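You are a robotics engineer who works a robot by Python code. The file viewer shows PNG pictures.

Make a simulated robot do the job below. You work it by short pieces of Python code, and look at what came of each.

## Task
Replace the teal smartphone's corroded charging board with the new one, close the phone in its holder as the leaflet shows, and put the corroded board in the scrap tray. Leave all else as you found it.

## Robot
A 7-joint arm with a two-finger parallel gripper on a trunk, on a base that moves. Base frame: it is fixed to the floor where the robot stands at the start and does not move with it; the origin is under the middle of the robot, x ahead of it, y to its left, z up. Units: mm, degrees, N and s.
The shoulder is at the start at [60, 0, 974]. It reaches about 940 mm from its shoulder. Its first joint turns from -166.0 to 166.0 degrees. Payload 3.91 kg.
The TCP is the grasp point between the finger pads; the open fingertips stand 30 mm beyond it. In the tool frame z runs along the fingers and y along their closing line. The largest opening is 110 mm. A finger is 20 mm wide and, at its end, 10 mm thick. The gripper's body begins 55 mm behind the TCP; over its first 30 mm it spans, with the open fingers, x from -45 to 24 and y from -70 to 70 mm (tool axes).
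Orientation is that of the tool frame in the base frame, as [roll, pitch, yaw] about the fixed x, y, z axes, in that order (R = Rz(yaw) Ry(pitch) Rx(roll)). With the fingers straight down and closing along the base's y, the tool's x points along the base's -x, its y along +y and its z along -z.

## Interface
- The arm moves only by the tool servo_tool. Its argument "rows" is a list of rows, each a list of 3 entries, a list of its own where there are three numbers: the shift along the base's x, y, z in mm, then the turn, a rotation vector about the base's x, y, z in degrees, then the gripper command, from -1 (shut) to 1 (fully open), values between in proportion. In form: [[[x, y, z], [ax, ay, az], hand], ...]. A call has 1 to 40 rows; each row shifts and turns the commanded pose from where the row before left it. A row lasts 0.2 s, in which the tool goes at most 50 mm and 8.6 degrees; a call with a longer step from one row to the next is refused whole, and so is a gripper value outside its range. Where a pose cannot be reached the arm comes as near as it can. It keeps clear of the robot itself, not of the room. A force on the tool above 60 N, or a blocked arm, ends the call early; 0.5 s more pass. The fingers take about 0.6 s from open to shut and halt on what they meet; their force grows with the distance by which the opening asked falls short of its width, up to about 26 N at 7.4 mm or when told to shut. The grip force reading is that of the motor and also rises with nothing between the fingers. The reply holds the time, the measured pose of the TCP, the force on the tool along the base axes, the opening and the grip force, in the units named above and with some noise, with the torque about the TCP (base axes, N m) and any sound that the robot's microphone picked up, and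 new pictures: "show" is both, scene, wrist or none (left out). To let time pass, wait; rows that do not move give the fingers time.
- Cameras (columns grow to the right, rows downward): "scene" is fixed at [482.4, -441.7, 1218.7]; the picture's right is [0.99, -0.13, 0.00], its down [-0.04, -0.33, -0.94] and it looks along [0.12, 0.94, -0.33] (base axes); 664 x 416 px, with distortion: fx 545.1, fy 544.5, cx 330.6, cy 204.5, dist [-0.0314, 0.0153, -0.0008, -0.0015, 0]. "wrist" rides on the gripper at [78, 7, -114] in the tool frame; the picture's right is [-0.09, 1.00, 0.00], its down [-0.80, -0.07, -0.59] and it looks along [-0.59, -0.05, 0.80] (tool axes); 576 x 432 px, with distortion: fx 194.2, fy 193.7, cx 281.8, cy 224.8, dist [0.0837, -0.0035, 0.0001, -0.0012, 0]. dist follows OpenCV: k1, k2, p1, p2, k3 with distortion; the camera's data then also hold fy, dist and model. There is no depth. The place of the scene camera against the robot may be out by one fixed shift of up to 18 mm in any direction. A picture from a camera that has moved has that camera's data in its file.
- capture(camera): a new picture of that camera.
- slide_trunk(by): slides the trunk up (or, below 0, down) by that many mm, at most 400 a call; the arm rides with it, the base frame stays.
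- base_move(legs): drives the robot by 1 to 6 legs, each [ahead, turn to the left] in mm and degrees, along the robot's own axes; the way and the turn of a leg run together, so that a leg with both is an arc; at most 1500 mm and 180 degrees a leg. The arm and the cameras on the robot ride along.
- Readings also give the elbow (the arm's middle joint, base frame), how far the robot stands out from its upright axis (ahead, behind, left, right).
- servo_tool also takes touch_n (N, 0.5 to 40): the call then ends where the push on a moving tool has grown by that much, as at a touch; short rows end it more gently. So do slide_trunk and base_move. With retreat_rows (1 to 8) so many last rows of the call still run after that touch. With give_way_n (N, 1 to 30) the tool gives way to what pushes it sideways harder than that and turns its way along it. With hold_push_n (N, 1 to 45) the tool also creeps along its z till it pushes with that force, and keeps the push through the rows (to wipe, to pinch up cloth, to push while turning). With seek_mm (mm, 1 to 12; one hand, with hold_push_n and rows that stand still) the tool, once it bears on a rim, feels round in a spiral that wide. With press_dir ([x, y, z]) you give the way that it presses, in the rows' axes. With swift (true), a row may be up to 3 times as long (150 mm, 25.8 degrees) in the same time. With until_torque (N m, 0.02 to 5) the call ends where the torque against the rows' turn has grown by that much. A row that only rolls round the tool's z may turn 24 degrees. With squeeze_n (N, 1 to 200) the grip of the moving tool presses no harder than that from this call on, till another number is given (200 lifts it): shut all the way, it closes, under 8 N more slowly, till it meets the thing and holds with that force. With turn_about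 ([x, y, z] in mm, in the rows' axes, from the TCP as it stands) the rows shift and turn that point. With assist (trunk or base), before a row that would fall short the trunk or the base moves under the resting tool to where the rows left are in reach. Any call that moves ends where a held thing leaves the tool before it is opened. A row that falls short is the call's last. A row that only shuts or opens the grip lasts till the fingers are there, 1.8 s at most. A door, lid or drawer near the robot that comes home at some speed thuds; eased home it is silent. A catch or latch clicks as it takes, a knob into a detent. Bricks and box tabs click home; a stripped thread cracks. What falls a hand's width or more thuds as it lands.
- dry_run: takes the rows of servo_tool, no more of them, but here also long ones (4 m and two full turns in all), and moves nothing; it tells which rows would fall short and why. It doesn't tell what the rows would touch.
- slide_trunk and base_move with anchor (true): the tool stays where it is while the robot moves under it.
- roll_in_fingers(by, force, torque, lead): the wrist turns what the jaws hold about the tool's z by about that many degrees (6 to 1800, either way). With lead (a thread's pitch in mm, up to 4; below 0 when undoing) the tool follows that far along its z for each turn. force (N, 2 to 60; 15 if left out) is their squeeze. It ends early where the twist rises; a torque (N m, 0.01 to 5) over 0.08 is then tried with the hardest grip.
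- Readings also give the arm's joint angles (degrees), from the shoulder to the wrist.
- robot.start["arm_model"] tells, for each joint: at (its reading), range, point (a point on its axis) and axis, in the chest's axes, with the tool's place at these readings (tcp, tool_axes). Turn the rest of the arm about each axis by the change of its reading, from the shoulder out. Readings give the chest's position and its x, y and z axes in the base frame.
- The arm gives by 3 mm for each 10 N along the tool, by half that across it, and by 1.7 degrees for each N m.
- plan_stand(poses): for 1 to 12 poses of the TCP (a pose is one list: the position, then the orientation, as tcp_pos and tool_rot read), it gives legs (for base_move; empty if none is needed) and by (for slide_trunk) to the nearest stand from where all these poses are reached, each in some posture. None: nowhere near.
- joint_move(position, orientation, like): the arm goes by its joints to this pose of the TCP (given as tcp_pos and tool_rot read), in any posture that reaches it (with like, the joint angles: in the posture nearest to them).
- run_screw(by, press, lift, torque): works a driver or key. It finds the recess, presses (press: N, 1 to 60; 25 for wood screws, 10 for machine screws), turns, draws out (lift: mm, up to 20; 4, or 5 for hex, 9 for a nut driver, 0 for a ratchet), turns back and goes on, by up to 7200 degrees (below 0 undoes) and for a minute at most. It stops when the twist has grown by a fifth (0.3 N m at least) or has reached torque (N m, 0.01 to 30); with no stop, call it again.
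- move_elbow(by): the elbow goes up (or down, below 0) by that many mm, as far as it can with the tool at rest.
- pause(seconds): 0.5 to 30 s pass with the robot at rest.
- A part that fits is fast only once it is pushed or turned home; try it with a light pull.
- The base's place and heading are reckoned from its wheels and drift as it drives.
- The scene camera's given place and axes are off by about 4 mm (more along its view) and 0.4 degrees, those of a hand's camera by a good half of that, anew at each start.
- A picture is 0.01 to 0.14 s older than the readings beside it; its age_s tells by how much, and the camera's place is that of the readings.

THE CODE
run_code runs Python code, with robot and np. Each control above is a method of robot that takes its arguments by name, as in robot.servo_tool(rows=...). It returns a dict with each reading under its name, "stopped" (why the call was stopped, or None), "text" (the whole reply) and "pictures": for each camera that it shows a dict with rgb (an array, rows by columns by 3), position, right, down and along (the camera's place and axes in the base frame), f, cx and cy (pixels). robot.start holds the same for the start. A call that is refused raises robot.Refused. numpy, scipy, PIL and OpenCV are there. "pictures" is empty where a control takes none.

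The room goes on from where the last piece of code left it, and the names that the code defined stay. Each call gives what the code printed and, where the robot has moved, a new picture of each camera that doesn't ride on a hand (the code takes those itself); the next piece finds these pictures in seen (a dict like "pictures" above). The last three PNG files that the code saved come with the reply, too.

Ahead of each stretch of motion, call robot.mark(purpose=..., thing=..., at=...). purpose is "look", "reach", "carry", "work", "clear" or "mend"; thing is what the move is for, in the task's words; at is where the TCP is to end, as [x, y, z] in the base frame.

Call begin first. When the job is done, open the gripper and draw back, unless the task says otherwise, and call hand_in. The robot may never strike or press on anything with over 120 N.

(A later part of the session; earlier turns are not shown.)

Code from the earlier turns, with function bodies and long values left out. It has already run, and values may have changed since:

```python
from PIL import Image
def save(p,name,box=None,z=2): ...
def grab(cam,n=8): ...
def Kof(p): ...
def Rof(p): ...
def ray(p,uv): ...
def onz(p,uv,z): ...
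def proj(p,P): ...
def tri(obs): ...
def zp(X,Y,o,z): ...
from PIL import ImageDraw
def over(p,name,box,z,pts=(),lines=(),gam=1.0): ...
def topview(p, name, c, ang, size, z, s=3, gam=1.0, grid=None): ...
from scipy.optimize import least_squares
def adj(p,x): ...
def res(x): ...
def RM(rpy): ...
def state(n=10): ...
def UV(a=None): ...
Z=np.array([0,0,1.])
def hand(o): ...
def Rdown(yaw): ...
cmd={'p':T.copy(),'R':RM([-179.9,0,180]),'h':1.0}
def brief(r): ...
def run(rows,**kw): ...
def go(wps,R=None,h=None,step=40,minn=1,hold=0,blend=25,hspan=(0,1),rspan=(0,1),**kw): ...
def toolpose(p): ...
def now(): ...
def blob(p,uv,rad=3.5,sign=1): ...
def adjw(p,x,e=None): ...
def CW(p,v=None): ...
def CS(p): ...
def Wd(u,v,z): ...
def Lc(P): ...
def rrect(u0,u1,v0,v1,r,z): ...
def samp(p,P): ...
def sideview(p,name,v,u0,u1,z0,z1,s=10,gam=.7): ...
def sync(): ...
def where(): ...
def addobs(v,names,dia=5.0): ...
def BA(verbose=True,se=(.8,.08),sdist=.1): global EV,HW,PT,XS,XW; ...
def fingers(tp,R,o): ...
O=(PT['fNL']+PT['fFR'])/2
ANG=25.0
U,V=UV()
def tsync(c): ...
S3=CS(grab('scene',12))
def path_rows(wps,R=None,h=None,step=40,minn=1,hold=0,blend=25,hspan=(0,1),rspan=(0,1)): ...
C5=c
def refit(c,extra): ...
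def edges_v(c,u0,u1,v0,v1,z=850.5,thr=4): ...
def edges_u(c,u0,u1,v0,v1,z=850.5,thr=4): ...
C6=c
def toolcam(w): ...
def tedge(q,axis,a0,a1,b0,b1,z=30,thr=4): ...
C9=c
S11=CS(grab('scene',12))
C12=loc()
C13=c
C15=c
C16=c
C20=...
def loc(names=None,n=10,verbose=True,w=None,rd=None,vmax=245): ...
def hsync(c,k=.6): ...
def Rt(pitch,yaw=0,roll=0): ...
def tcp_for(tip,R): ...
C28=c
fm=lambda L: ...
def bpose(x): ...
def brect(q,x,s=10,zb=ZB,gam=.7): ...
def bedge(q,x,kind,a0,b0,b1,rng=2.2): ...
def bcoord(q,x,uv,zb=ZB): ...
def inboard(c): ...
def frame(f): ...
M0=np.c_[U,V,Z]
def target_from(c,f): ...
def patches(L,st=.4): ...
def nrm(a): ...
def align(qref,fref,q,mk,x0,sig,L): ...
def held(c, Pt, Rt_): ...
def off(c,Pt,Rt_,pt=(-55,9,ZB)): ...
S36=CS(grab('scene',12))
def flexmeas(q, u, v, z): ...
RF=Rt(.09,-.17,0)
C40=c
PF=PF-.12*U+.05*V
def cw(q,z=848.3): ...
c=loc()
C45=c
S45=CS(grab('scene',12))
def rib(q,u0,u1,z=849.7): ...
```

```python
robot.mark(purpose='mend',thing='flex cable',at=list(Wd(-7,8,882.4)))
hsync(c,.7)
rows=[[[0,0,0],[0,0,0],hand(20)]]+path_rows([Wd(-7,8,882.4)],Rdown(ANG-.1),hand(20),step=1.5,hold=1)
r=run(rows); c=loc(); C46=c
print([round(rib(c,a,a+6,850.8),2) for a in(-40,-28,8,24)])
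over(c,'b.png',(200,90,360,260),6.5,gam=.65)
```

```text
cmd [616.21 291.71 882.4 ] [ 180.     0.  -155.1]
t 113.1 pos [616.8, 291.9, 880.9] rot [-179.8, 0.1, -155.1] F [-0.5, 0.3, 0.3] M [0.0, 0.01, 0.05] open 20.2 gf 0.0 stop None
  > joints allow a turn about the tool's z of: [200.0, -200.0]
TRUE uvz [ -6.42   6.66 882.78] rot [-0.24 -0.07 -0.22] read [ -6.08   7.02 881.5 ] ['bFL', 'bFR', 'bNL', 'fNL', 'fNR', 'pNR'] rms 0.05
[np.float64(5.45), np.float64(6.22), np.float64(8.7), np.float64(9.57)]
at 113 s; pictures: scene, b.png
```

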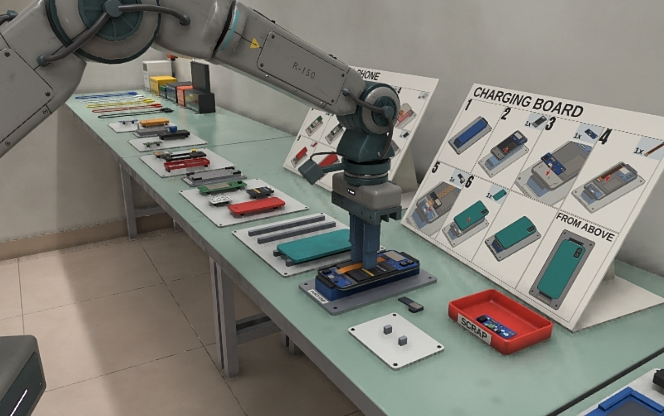

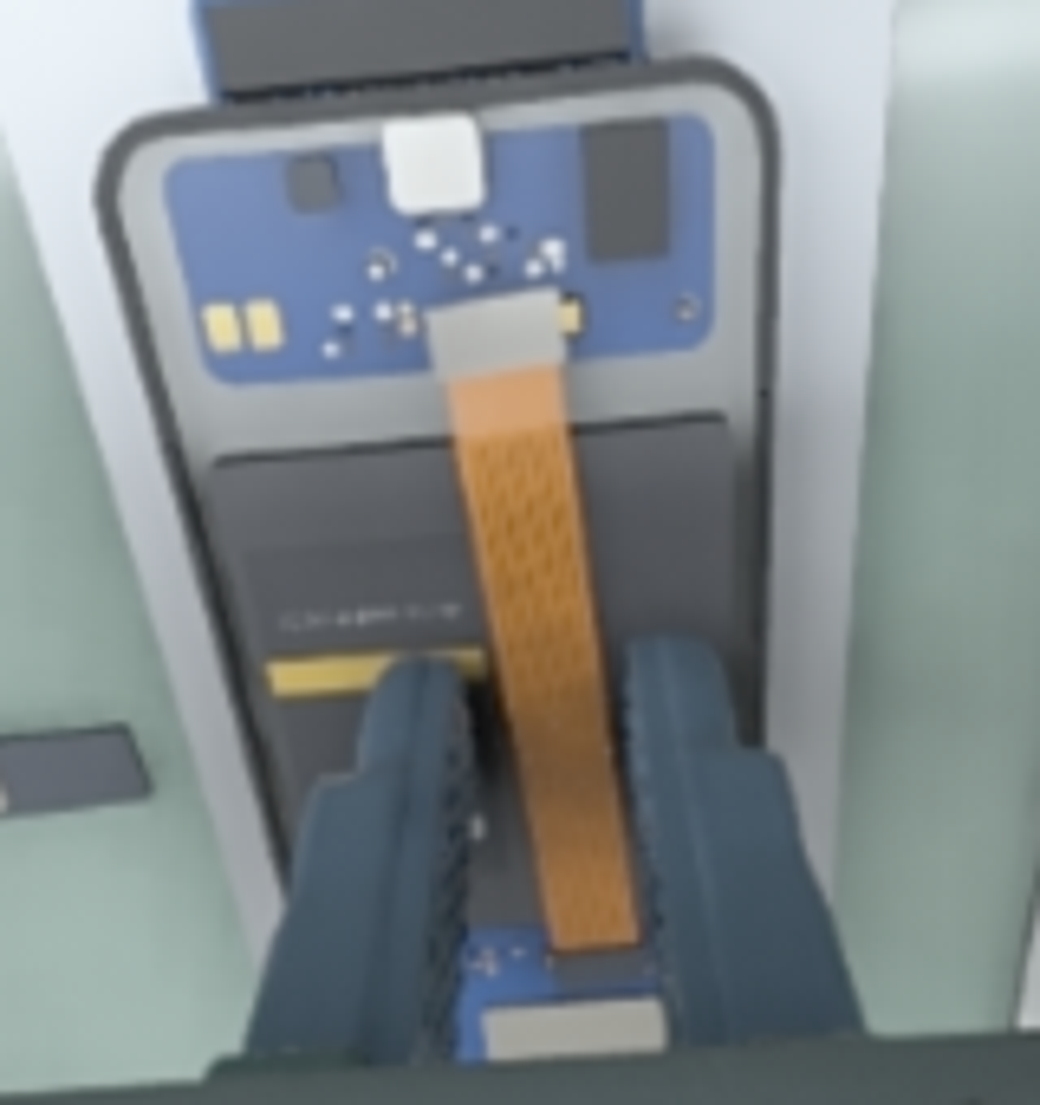

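```python
r=run([[list(1.0*V-.55*Z),list(.12*Z+.15*U),hand(20)],[[0,0,0],[0,0,0],hand(20)],[[0,0,0],[0,0,0],hand(6)],[[0,0,0],[0,0,0],hand(6)]],squeeze_n=7); c=loc(); C47=c
print([round(rib(c,a,a+6,850.8),2) for a in(-40,-28,8,24)]); flexmeas(c,30.4,8,852.2)
over(c,'b.png',(200,90,360,260),6.5,gam=.65)
S47=CS(grab('scene',12)); over(S47,'a.png',(315,245,405,295),15,gam=.6)
```

```text
cmd [615.78 292.61 881.85] [ 179.85   -0.   -154.98]
t 114.7 pos [616.0, 293.7, 881.0] rot [180.0, -0.5, -154.7] F [0.1, 0.6, 0.1] M [0.01, 0.02, 0.0] open 11.2 gf 10.4 stop None
  > mean force: [0.09, 0.26, 0.17]
  > joints allow a turn about the tool's z of: [200.0, -200.0]
TRUE uvz [ -5.35   7.77 883.01] rot [0.   0.4  0.26] read [ -6.04   8.99 881.6 ] ['bFL', 'bFR', 'bNL', 'fNL', 'fNR', 'pFFL', 'pNR'] rms 0.04
[np.float64(7.57), np.float64(7.55), np.float64(7.37), np.float64(7.55)]
 v near 1.50(49) 13.80(-51) | v far 1.70(29) 13.70(-20) | u conn -56.50(-40) -54.70(110) -47.40(-41) | u far 32.40(-29) 42.40(53)
at 115 s; pictures: scene, b.png, a.png
```

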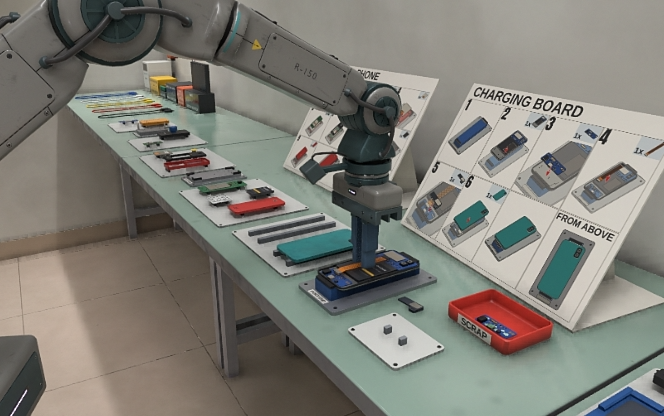

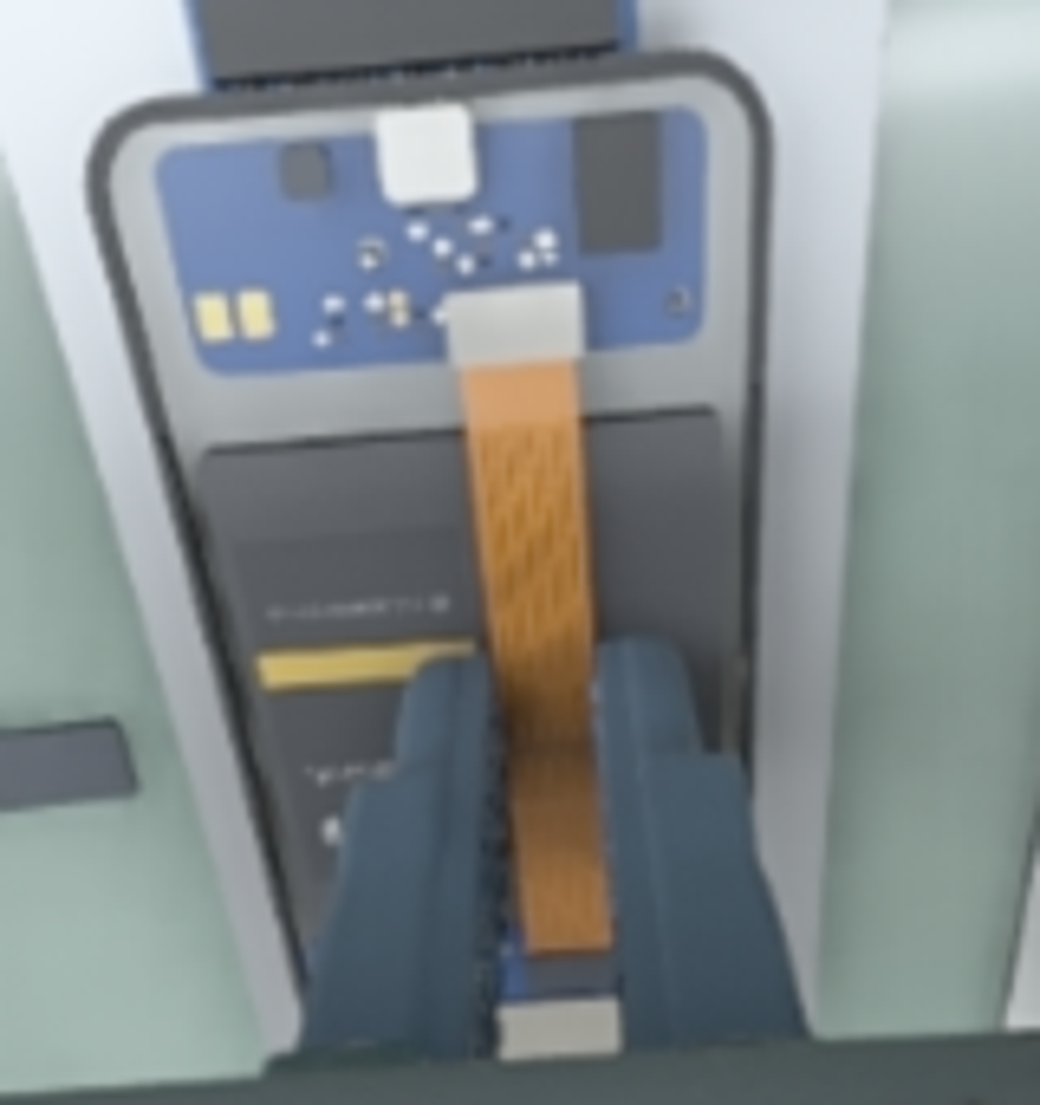

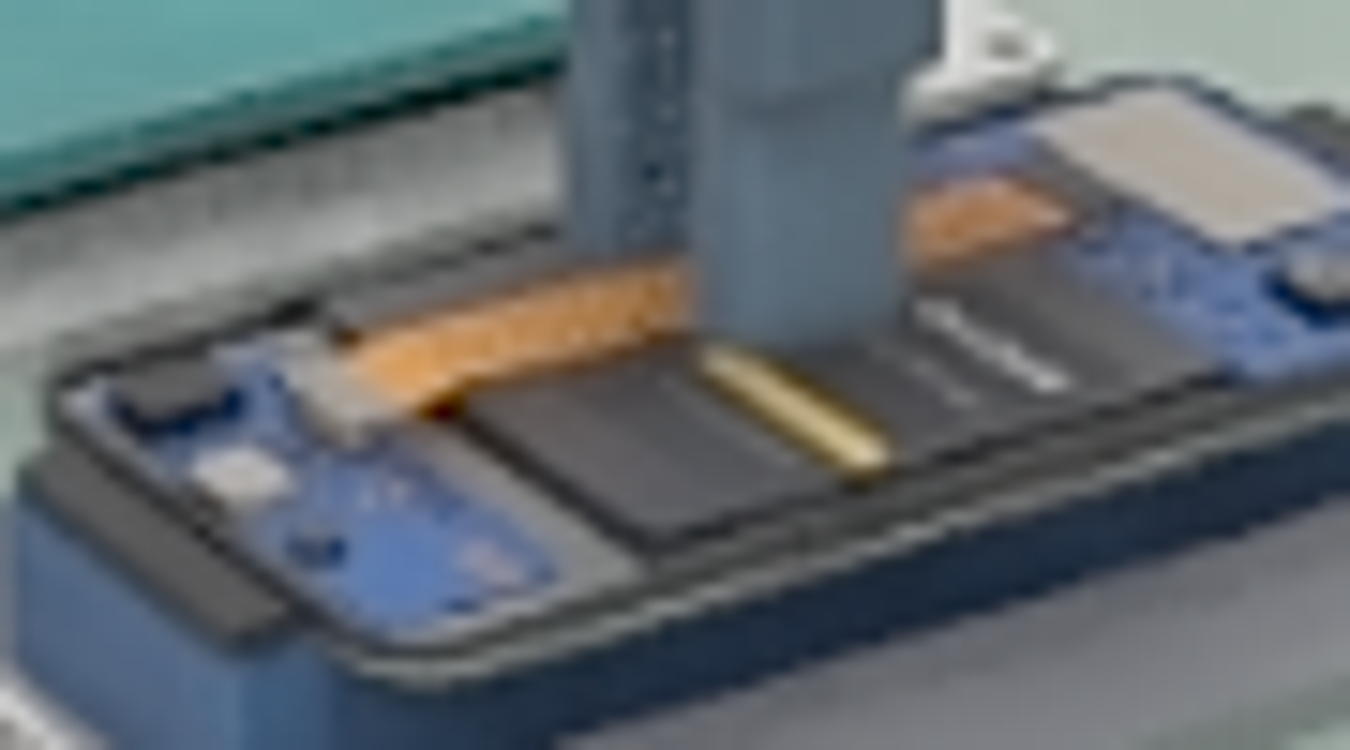

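```python
robot.mark(purpose='work',thing='flex cable',at=list(Wd(-5.7,8,881.6)))
r=run([[list(.2*V-.3*U-.5*Z),[0,0,0],hand(4)]]+[[[0,0,-.8],[0,0,0],hand(4)]]*4+[[[0,0,0],[0,0,0],hand(4)]]*2,squeeze_n=14); c=loc(); C48=c
print([round(rib(c,a,a+6,849.8),2) for a in(-40,-28,8,24)]); flexmeas(c,30.4,8,849.7); flexmeas(C15,30.4,8,849.7)
over(c,'b.png',(200,90,360,260),6.5,gam=.65)
S48=CS(grab('scene',12)); over(S48,'a.png',(315,245,405,295),15,gam=.6)
print([round(rib(S48,a,a+8)-rib(S11,a,a+8),2) for a in(-39,-28,18)])
```

```text
cmd [615.43 292.67 878.15] [ 179.85   -0.   -154.98]
t 116.3 pos [614.5, 293.1, 881.3] rot [-179.9, -0.1, -154.7] F [0.0, -0.8, 6.3] M [0.0, -0.06, 0.0] open 11.2 gf 12.5 stop None
  > mean force: [-0.19, -0.47, 5.75]
  > joints allow a turn about the tool's z of: [200.0, -200.0]
TRUE uvz [ -6.72   8.64 881.61] rot [-0.02  0.13  0.29] read [ -7.66   9.08 881.9 ] ['bFL', 'bFR', 'bNL', 'fNL', 'fNR', 'pFFL', 'pNR'] rms 0.05
[np.float64(8.4), np.float64(8.42), np.float64(8.27), np.float64(8.4)]
 v near 2.20(47) 14.60(-46) | v far 2.50(25) 14.50(-21) | u conn -56.50(-25) -55.50(106) -48.20(-40) | u far 32.40(-27)
 v near 1.80(46) 14.10(-45) | v far 1.60(28) 13.70(-22) | u conn -56.00(-39) -54.80(101) -47.50(-50) | u far 33.50(-24)
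[np.float64(3.02), np.float64(2.82), np.float64(0.22)]
at 116 s; pictures: scene, b.png, a.png
```

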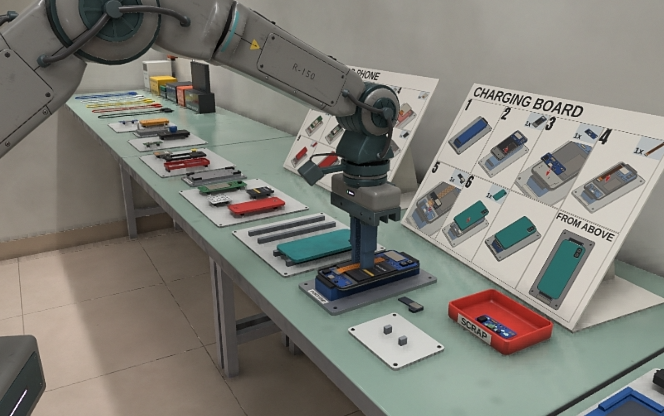

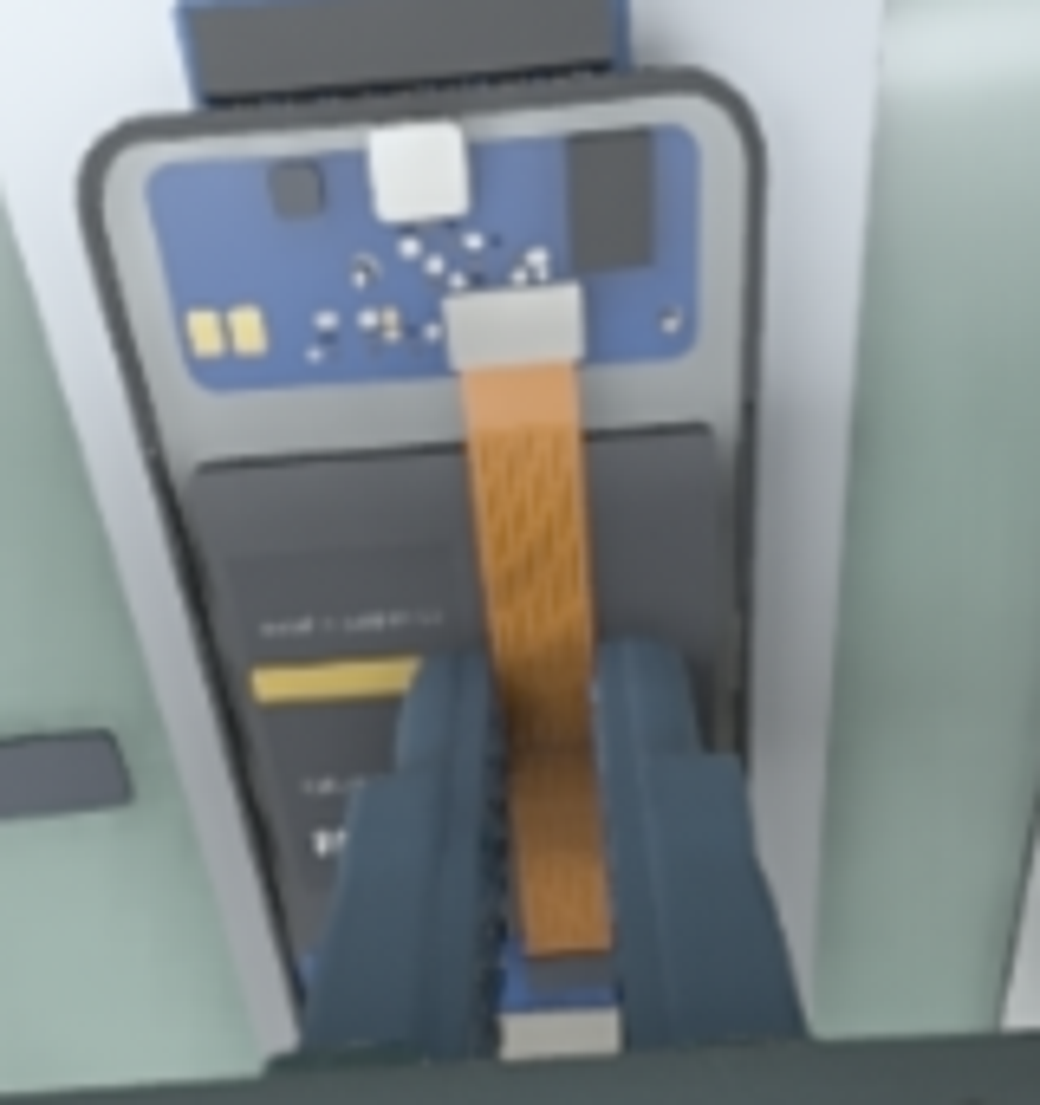

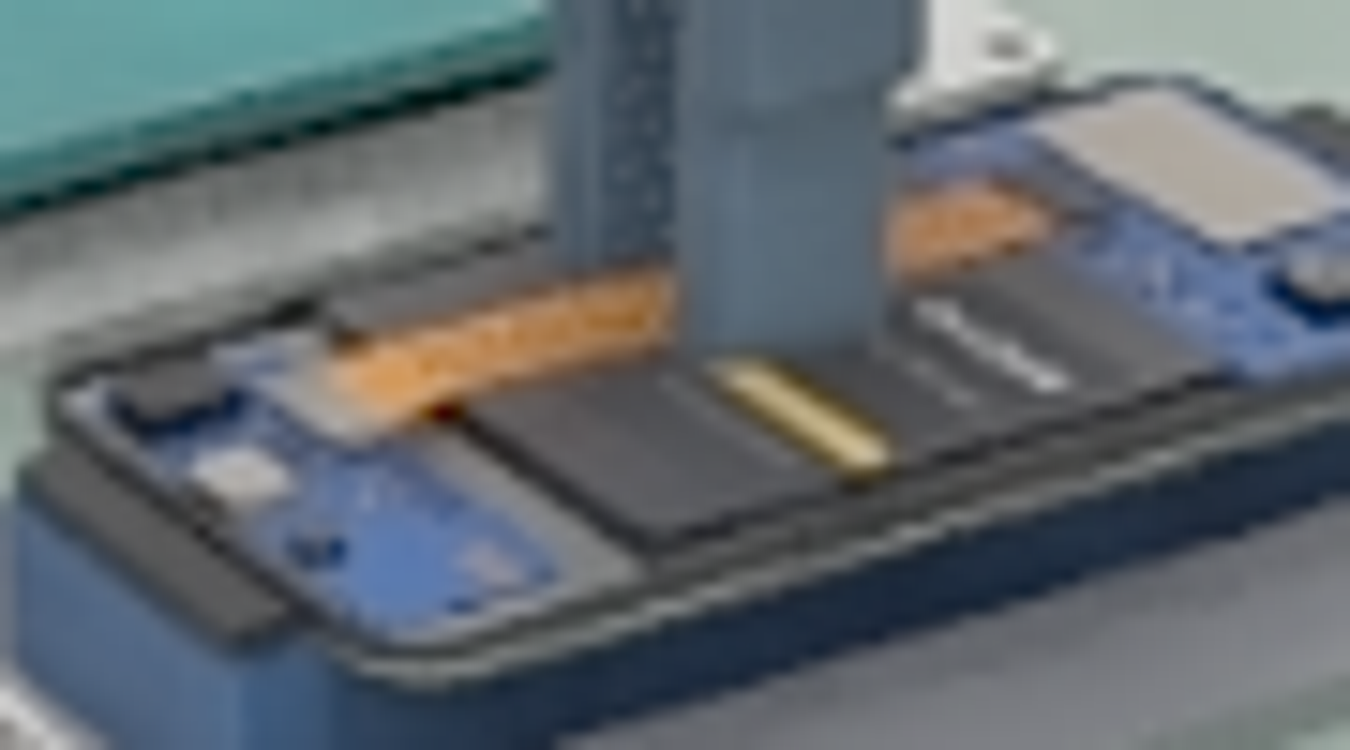

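```python
robot.mark(purpose='mend',thing='flex cable',at=list(Wd(-5.8,8.2,882.2)))
r=run([[list(1.5*Z),[0,0,0],hand(4)],[list(1.3*Z+.5*U-.3*V),[0,0,0],hand(4)]]+[[[0,0,0],[0,0,0],hand(4)]]*2); c=loc(); C49=c
print([round(rib(c,a,a+6,850.5),2) for a in(-40,-28,8,24)]); flexmeas(c,30.4,8,851.7)
```

```text
cmd [616.01 292.61 880.95] [ 179.85   -0.   -154.98]
t 117.2 pos [614.6, 293.1, 881.3] rot [-180.0, -0.3, -154.7] F [-0.3, -0.2, 3.3] M [-0.03, -0.02, -0.01] open 11.3 gf 12.6 stop None
  > mean force: [0.18, -0.35, 2.5]
  > joints allow a turn about the tool's z of: [200.0, -200.0]
TRUE uvz [ -6.64   8.66 881.64] rot [-0.03  0.25  0.29] read [ -7.57   9.04 881.9 ] ['bFL', 'bFR', 'bNL', 'fNL', 'fNR', 'pFFL', 'pNR'] rms 0.05
[np.float64(8.42), np.float64(8.45), np.float64(8.3), np.float64(8.45)]
 v near 2.30(49) 14.60(-48) | v far 2.60(27) 14.60(-22) | u conn -56.80(-28) -55.90(109) -48.70(-41) | u far 30.70(-28) 42.90(41)
at 117 s; pictures: scene
```

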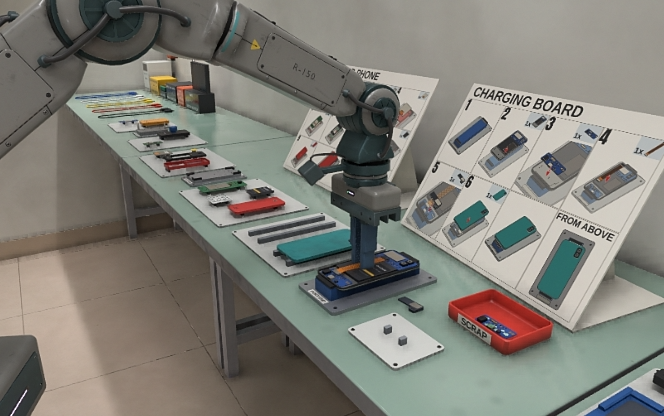

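```python
r=run([[list(1.1*Z),[0,0,0],hand(4)]]+[[[0,0,0],[0,0,0],hand(4)]]*2); c=loc(); C49=c
print([round(rib(c,a,a+6,850.5),2) for a in(-40,-28,8,24)]); flexmeas(c,30.4,8,851.9)
```

```text
cmd [616.01 292.61 882.05] [ 179.85   -0.   -154.98]
t 118.0 pos [616.6, 292.2, 881.5] rot [-180.0, -0.3, -154.7] F [1.0, -0.5, -0.7] M [-0.01, -0.04, 0.03] open 11.3 gf 12.2 stop None
  > mean force: [0.72, 0.26, 0.38]
  > joints allow a turn about the tool's z of: [200.0, -200.0]
TRUE uvz [ -6.75   8.   882.38] rot [-0.    0.26  0.29] read [ -6.13   7.38 882.1 ] ['bFL', 'bFR', 'bNL', 'fNL', 'fNR', 'pFFL', 'pNR'] rms 0.05
[np.float64(7.77), np.float64(7.77), np.float64(7.6), np.float64(7.77)]
 v near 1.70(49) 14.00(-50) | v far 1.90(29) 14.00(-22) | u conn -56.80(-33) -55.90(107) -48.60(-41) | u far 31.00(-29) 42.60(38)
at 118 s; pictures: scene
```

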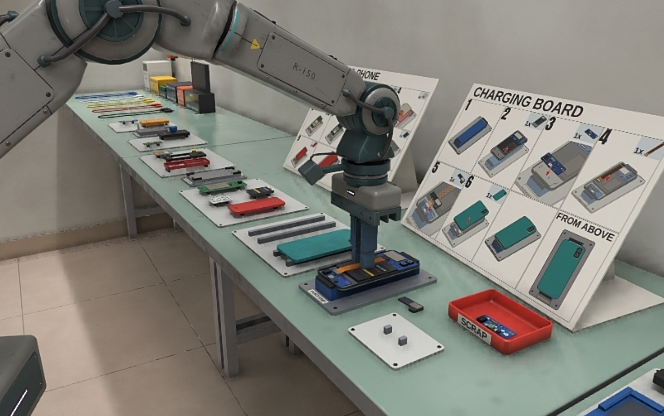

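```python
r=run([[list(.7*U),[0,0,0],hand(4)]]+[[[0,0,0],[0,0,0],hand(4)]]*2); c=loc(); C50=c
print([round(rib(c,a,a+6,850.5),2) for a in(-40,-28,8,24)]); flexmeas(c,30.4,8,851.9)
```

```text
cmd [616.64 292.9  882.05] [ 179.85   -0.   -154.98]
t 118.7 pos [617.0, 293.6, 880.7] rot [-180.0, -0.3, -154.7] F [0.3, 0.0, 0.9] M [-0.03, -0.02, -0.02] open 11.3 gf 12.8 stop None
  > mean force: [0.36, -0.14, 0.48]
  > joints allow a turn about the tool's z of: [200.0, -200.0]
TRUE uvz [ -5.86   8.82 881.95] rot [-0.04  0.31  0.28] read [ -5.18   8.48 881.3 ] ['bFL', 'bFR', 'bNL', 'fNL', 'fNR', 'pFFL', 'pNR'] rms 0.05
[np.float64(8.57), np.float64(8.57), np.float64(8.4), np.float64(8.57)]
 v near 2.50(49) 14.80(-49) | v far 2.80(27) 14.70(-22) | u conn -56.50(-44) -55.20(118) -47.90(-41) | u far 31.50(-28) 42.70(44)
at 119 s; pictures: scene
```

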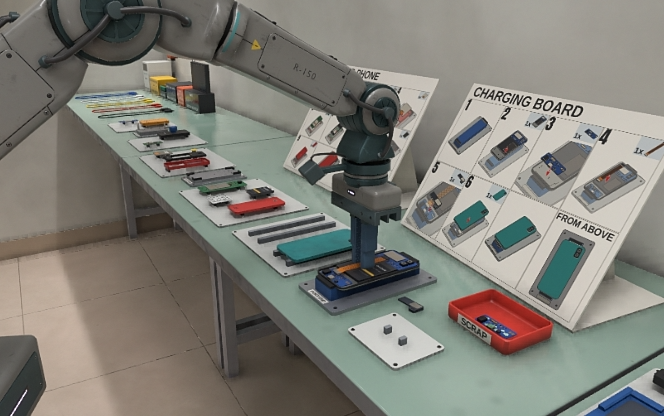

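```python
robot.mark(purpose='reach',thing='flex cable (middle)',at=list(Wd(-9,8.3,882)))
r=run([[[0,0,0],[0,0,0],hand(18)]]); c=loc(); print([round(rib(c,a,a+6,850.5),2) for a in(-40,-28,8,24)])
cmd['p']=Wd(-6,8.4,882.2)
r=go([Wd(-6,8.4,887),Wd(-9,8.3,889)],step=2.6,blend=1)
r=run([[[0,0,0],[0,0,0],hand(0)]]); c=loc(); C51=c
print([round(rib(c,a,a+6,851.5),2) for a in(-40,-28)]); flexmeas(c,30.4,8,851.9)
over(c,'b.png',(200,90,360,260),6.5,gam=.65)
```

```text
cmd [616.64 292.9  882.05] [ 179.85   -0.   -154.98]
t 119.3 pos [616.6, 293.5, 883.1] rot [-180.0, -0.3, -154.7] F [0.2, -0.3, 1.1] M [0.01, 0.02, -0.01] open 18.2 gf 0.1 stop None
  > mean force: [0.25, -0.26, 0.27]
  > joints allow a turn about the tool's z of: [200.0, -200.0]
TRUE uvz [ -5.73   9.1  882.84] rot [-0.04  0.29  0.3 ] read [ -5.59   8.56 883.7 ] ['bFL', 'bFR', 'bNL', 'fNL', 'fNR', 'pFFL', 'pNR'] rms 0.04
[np.float64(7.7), np.float64(7.77), np.float64(7.52), np.float64(7.52)]
cmd [614.27 291.13 889.  ] [ 179.85   -0.   -154.98]
t 120.4 pos [614.7, 292.1, 889.5] rot [-180.0, -0.3, -154.7] F [-0.4, 0.1, -0.1] M [-0.02, 0.02, 0.02] open 18.2 gf 0.0 stop None
  > joints allow a turn about the tool's z of: [200.0, -200.0]
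cmd [614.27 291.13 889.  ] [ 179.85   -0.   -154.98]
t 121.4 pos [614.2, 291.7, 887.6] rot [179.9, -0.4, -154.7] F [0.2, 0.2, 0.5] M [-0.01, 0.0, -0.02] open 0.2 gf 0.0 stop None
  > mean force: [-0.07, -0.11, 0.19]
  > joints allow a turn about the tool's z of: [200.0, -200.0]
TRUE uvz [ -8.41   8.23 889.21] rot [-0.07  0.3   0.28] read [ -8.52   7.94 888.2 ] ['bFL', 'bFR', 'bNL', 'fNL', 'fNR', 'pFFL', 'pNR'] rms 0.05
[np.float64(7.85), np.float64(7.7)]
 v near 1.60(43) 13.90(-47) | v far 3.70(-30) 6.60(22) | u conn -57.60(27) -56.50(-33) -54.60(94) -47.30(-33) | u far
at 121 s; pictures: scene, b.png
```

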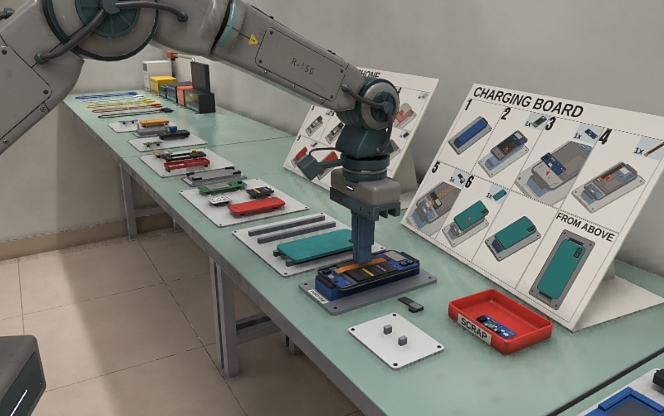

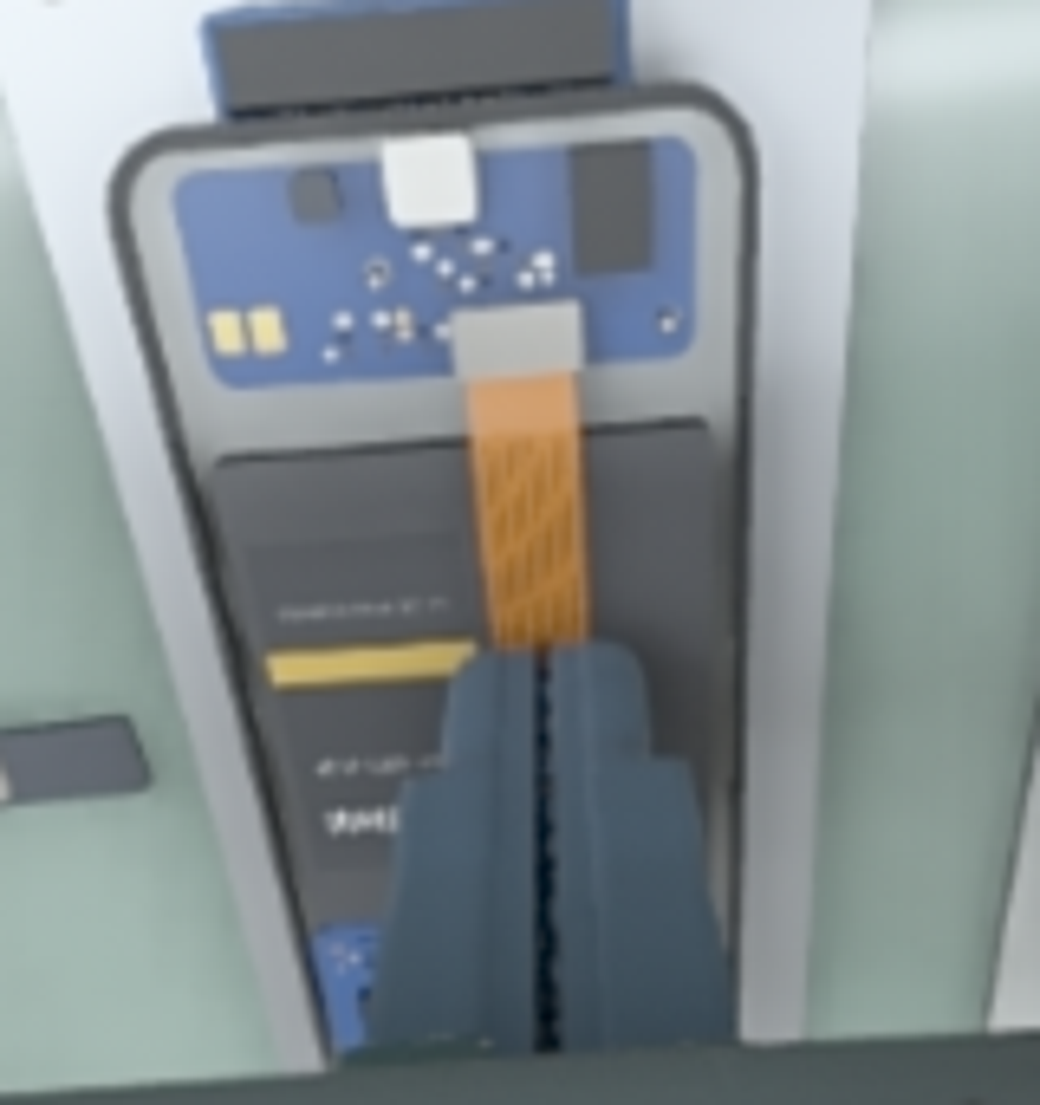

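```python
robot.mark(purpose='work',thing='flex cable',at=list(Wd(-8.5,8,881.9)))
tsync(c)
r=go([Wd(-8.5,8,885),Wd(-8.5,8,877)],Rdown(ANG),step=1.4,blend=.5,hold=3); c=loc(); C52=c
print([round(rib(c,a,a+6,849.7),2) for a in(-40,-28)]); flexmeas(c,30.4,8,849.7)
S52=CS(grab('scene',12)); over(S52,'a.png',(315,245,405,295),15,gam=.6)
print([round(rib(S52,a,a+8)-rib(S11,a,a+8),2) for a in(-39,-28,18)])
over(c,'b.png',(200,90,360,260),6.5,gam=.65)
```

```text
cmd [614.85 291.07 877.  ] [-180.    0. -155.]
t 125.1 pos [614.6, 291.6, 881.0] rot [179.7, 0.2, -155.2] F [0.7, -0.8, 9.7] M [-0.03, -0.01, -0.01] open 0.2 gf 0.1 stop None
  > mean force: [1.09, -0.85, 9.61]
  > joints allow a turn about the tool's z of: [200.0, -200.0]
  > heard: snap
TRUE uvz [ -8.62   7.63 882.01] rot [ 0.29 -0.27 -0.24] read [ -8.2    7.68 881.6 ] ['bFL', 'bFR', 'bNL', 'fNL', 'fNR', 'pFFL', 'pNR'] rms 0.04
[np.float64(8.15), np.float64(8.02)]
 v near 1.90(46) 14.20(-47) | v far 3.00(-27) 5.60(23) | u conn -56.20(-47) -54.90(90) -47.60(-42) | u far 
[np.float64(0.12), np.float64(0.22), np.float64(-0.42)]
at 125 s; pictures: scene, a.png, b.png
```

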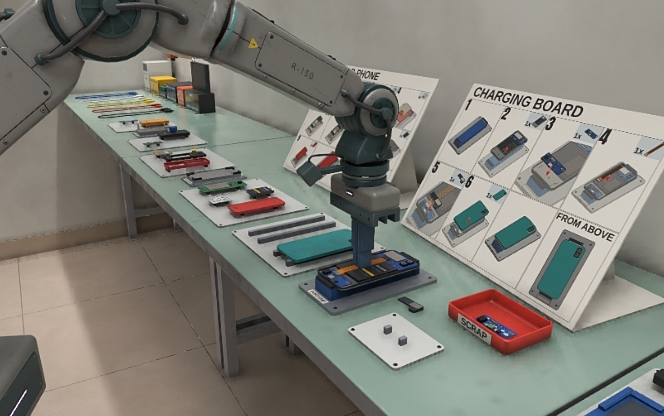

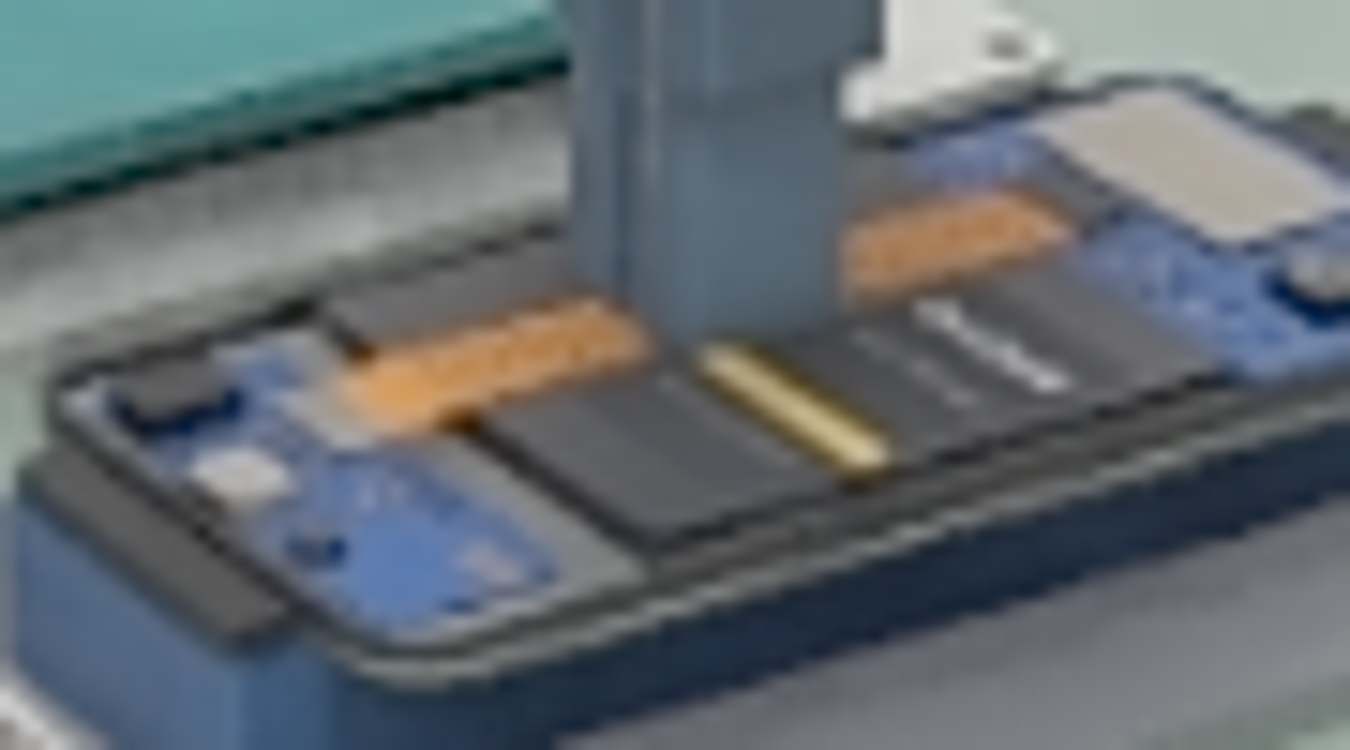

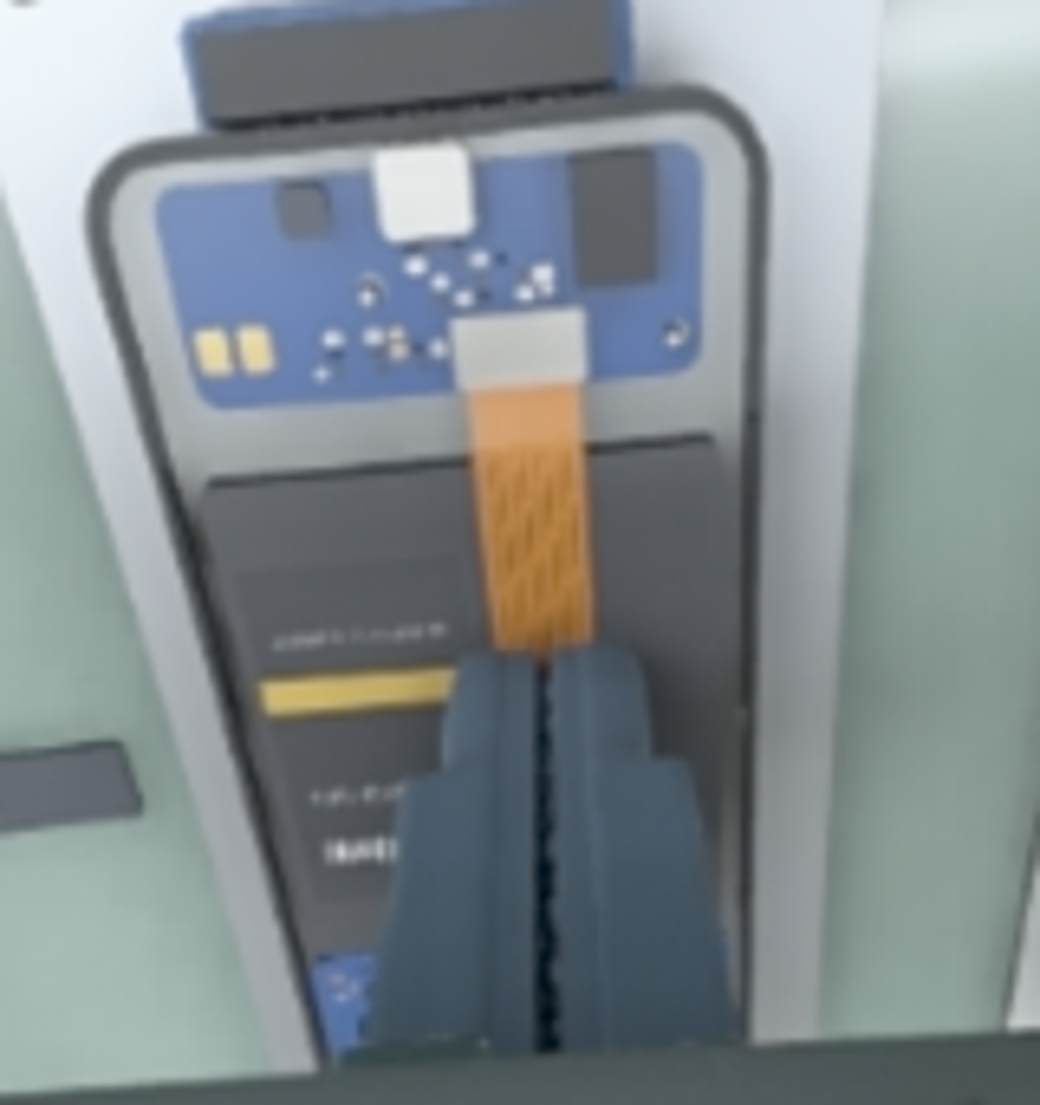

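```python
ZS=850.6
def spose(x):  # pose of the module; x[:3] is where its point (-55,-19,ZS) is
    Rm=(Rt(x[3],x[5],x[4])*Rdown(ANG).inv()).as_matrix()
    return lambda ub,vb,zb=ZS: Wd(*x[:3])+((np.array(ub,float)+55)[...,None]*U+(np.array(vb,float)+19)[...,None]*V+(np.array(zb,float)-ZS)[...,None]*Z)@Rm.T
xs0=np.array([-55,-19,ZS,0,0,0.])
def srect(q,f,s=11,gam=.7):
    vb,ub=np.meshgrid(np.arange(20,-38,-1/s),np.arange(-43,-73,-1/s)); im=(255*(np.clip(samp(q,f(ub,vb,ZS+0*ub)),0,255)/255)**gam).astype(np.uint8)
    I=Image.fromarray(im);d=ImageDraw.Draw(I);g=lambda u,v:((20-v)*s,(-43-u)*s)
    d.line([g(*p) for p in[(-48.5,12.3),(-48.5,-29.5),(-68.3,-29.5),(-68.3,-17),(-61.5,-17),(-61.5,12.3),(-48.5,12.3)]],fill=(255,255,0)); d.rectangle([g(-49.5,-10),g(-60.4,-27.8)],outline=(255,0,0))
    return np.array(I)
def sedge(q,f,kind,a0,b0,b1,z,rng=1.6):
    a=np.arange(a0-rng,a0+rng,.05);b=np.arange(b0,b1,.25);A,B_=np.meshgrid(a,b)
    s=samp(q,f(A,B_,z+0*A) if kind=='u' else f(B_,A,z+0*A)).mean(0); i=np.argmax(np.linalg.norm(np.gradient(s,axis=0),axis=1)); bm=(b0+b1)/2
    return proj(q,f(a[i],bm,z) if kind=='u' else f(bm,a[i],z))[0],a[i]
def scoord(q,f,uv,z):
    p0=f(0,0,z);A=np.c_[f(1,0,z)-p0,f(0,1,z)-p0,-ray(q,uv)];return np.linalg.solve(A,q['position']-p0)[:2]
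PL=[('u',-49.45,-25,-19,850.8),('u',-49.45,-19,-13,850.8),('u',-60.35,-25,-19,850.8),('u',-60.35,-19,-13,850.8),('v',-10,-58,-52,850.8),('v',-27.85,-58,-52,850.8)]
for q in(C5,C6,C9,S3): print([round(sedge(q,spose(xs0),*e)[1],2) for e in PL])
FAR=[('u',-48.5,-6,2,ZS),('u',-48.5,2,10,ZS)];NEAR=[('u',-61.5,-6,2,ZS),('u',-61.5,2,10,ZS)];END=[('v',12.3,-59,-51,ZS)]
def sfit(x,views,sig=np.array([5,5,5,5,5,5.])):
    x0=x.copy()
    for it in range(3):
        E=[(q,e,sedge(q,spose(x),*e,rng=(2.6,1.5,1.2)[it])[0]) for q,L in views for e in L]
        def f(x):
            g=spose(x);r=[]
            for q,(k,a,_,_,z),uv in E:
                cb=scoord(q,g,uv,z);P=g(a,cb[1],z) if k=='u' else g(cb[0],a,z);r.append(np.sign(cb[0 if k=='u' else 1]-a)*np.linalg.norm(proj(q,P)[0]-uv)/.2)
            return np.r_[r,(x-x0)/sig]
        sol=least_squares(f,x,loss='soft_l1');x=sol.x
    print(x.round(2),'rms px',(sol.fun[:-6].std()*.2).round(2)); return x
xk=sfit(np.array([15.3,-92.2,822.4,0,-2,0.]),[(C28,PL+FAR+END),(C13,PL+FAR),(C20,PL+FAR),(C40,PL+FAR),(S36,PL+FAR+END),(C12,PL+END+FAR+NEAR)])
ims=[srect(q,spose(xk)) for q in(C28,C13,C40,S36,C12)]+[srect(C5,spose(xs0))]
Image.fromarray(np.vstack([np.hstack(ims[i:i+2]) for i in(0,2,4)])).save('a.png')
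```

```text
[np.float64(-49.5), np.float64(-49.5), np.float64(-60.45), np.float64(-60.4), np.float64(-10.0), np.float64(-27.8)]
[np.float64(-49.75), np.float64(-49.75), np.float64(-60.7), np.float64(-60.75), np.float64(-9.15), np.float64(-27.1)]
[np.float64(-49.65), np.float64(-49.75), np.float64(-60.55), np.float64(-60.7), np.float64(-9.35), np.float64(-27.05)]
[np.float64(-49.1), np.float64(-49.9), np.float64(-60.2), np.float64(-60.25), np.float64(-9.0), np.float64(-27.4)]
[ 14.85 -91.42 823.15   1.44  -3.63   0.08] rms px 0.23
at 125 s; pictures: a.png
```

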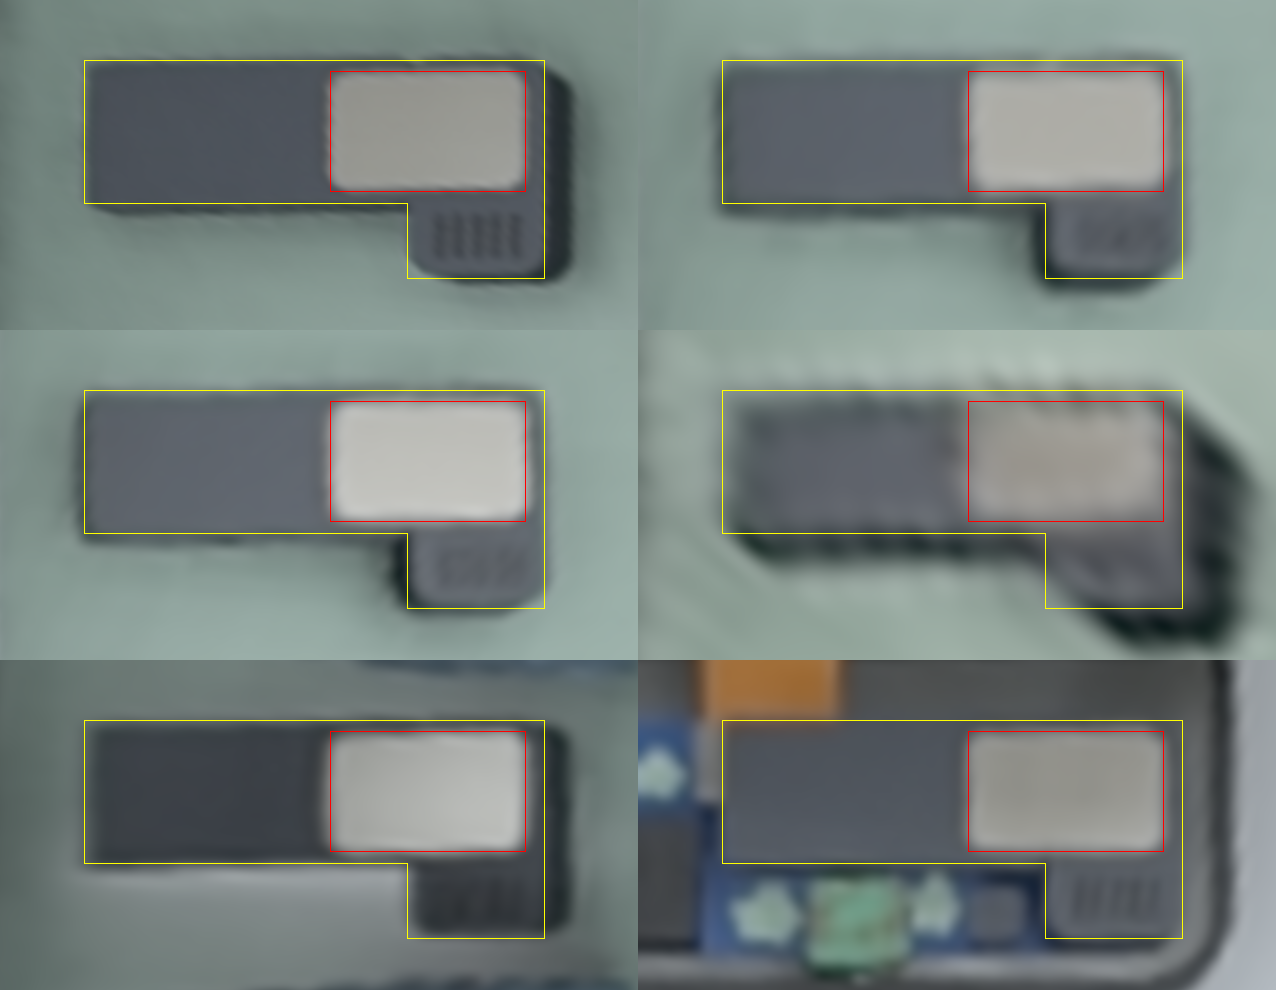

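```python
xk[3]=.3;xk[4]=-3.8;xk[5]=.1; FK=spose(xk)
PK=FK(-58.4,-25,880.9); RK=Rt(xk[3],xk[5],xk[4])*Rdown(ANG).inv()*Rdown(ANG+90); print(Lc(PK))
robot.mark(purpose='reach',thing='loudspeaker module',at=list(PK))
rows=path_rows([Wd(-8.5,8,903),PK+48*Z,PK+7*Z],RK,hand(29),step=30,rspan=(.1,.93),hspan=(.12,1),blend=18); print(len(rows))
r=run(rows,squeeze_n=200); c=loc(); C53=c; print((c['tp']-PK)@M0)
S53=CS(grab('scene',12)); over(S53,'a.png',(315,245,405,295),15,gam=.6)
print([round(rib(S53,a,a+8)-rib(S11,a,a+8),2) for a in(-39,-28,0,18)])
Image.fromarray(srect(c,FK,16)).save('b.png')
```

```text
[ 11.3  -95.4  853.77]
23
cmd [676.49 205.72 860.77] [-179.7   -3.8  -64.9]
t 130.1 pos [676.5, 206.6, 861.4] rot [-180.0, -3.7, -64.9] F [-0.4, 0.5, -0.8] M [0.0, -0.03, -0.01] open 28.6 gf 0.1 stop None
  > joints allow a turn about the tool's z of: [290.0, -100.0]
TRUE uvz [ 11.65 -95.6  862.2 ] rot [-2.82  2.75 90.1 ] read [ 11.98 -95.52 862.  ] ['bFL', 'bFR', 'bNL', 'bNR', 'fNR'] rms 0.08
[ 0.35722643 -0.19760292  8.4356224 ]
[np.float64(0.15), np.float64(0.07), np.float64(-0.12), np.float64(-0.2)]
at 130 s; pictures: scene, a.png, b.png
```

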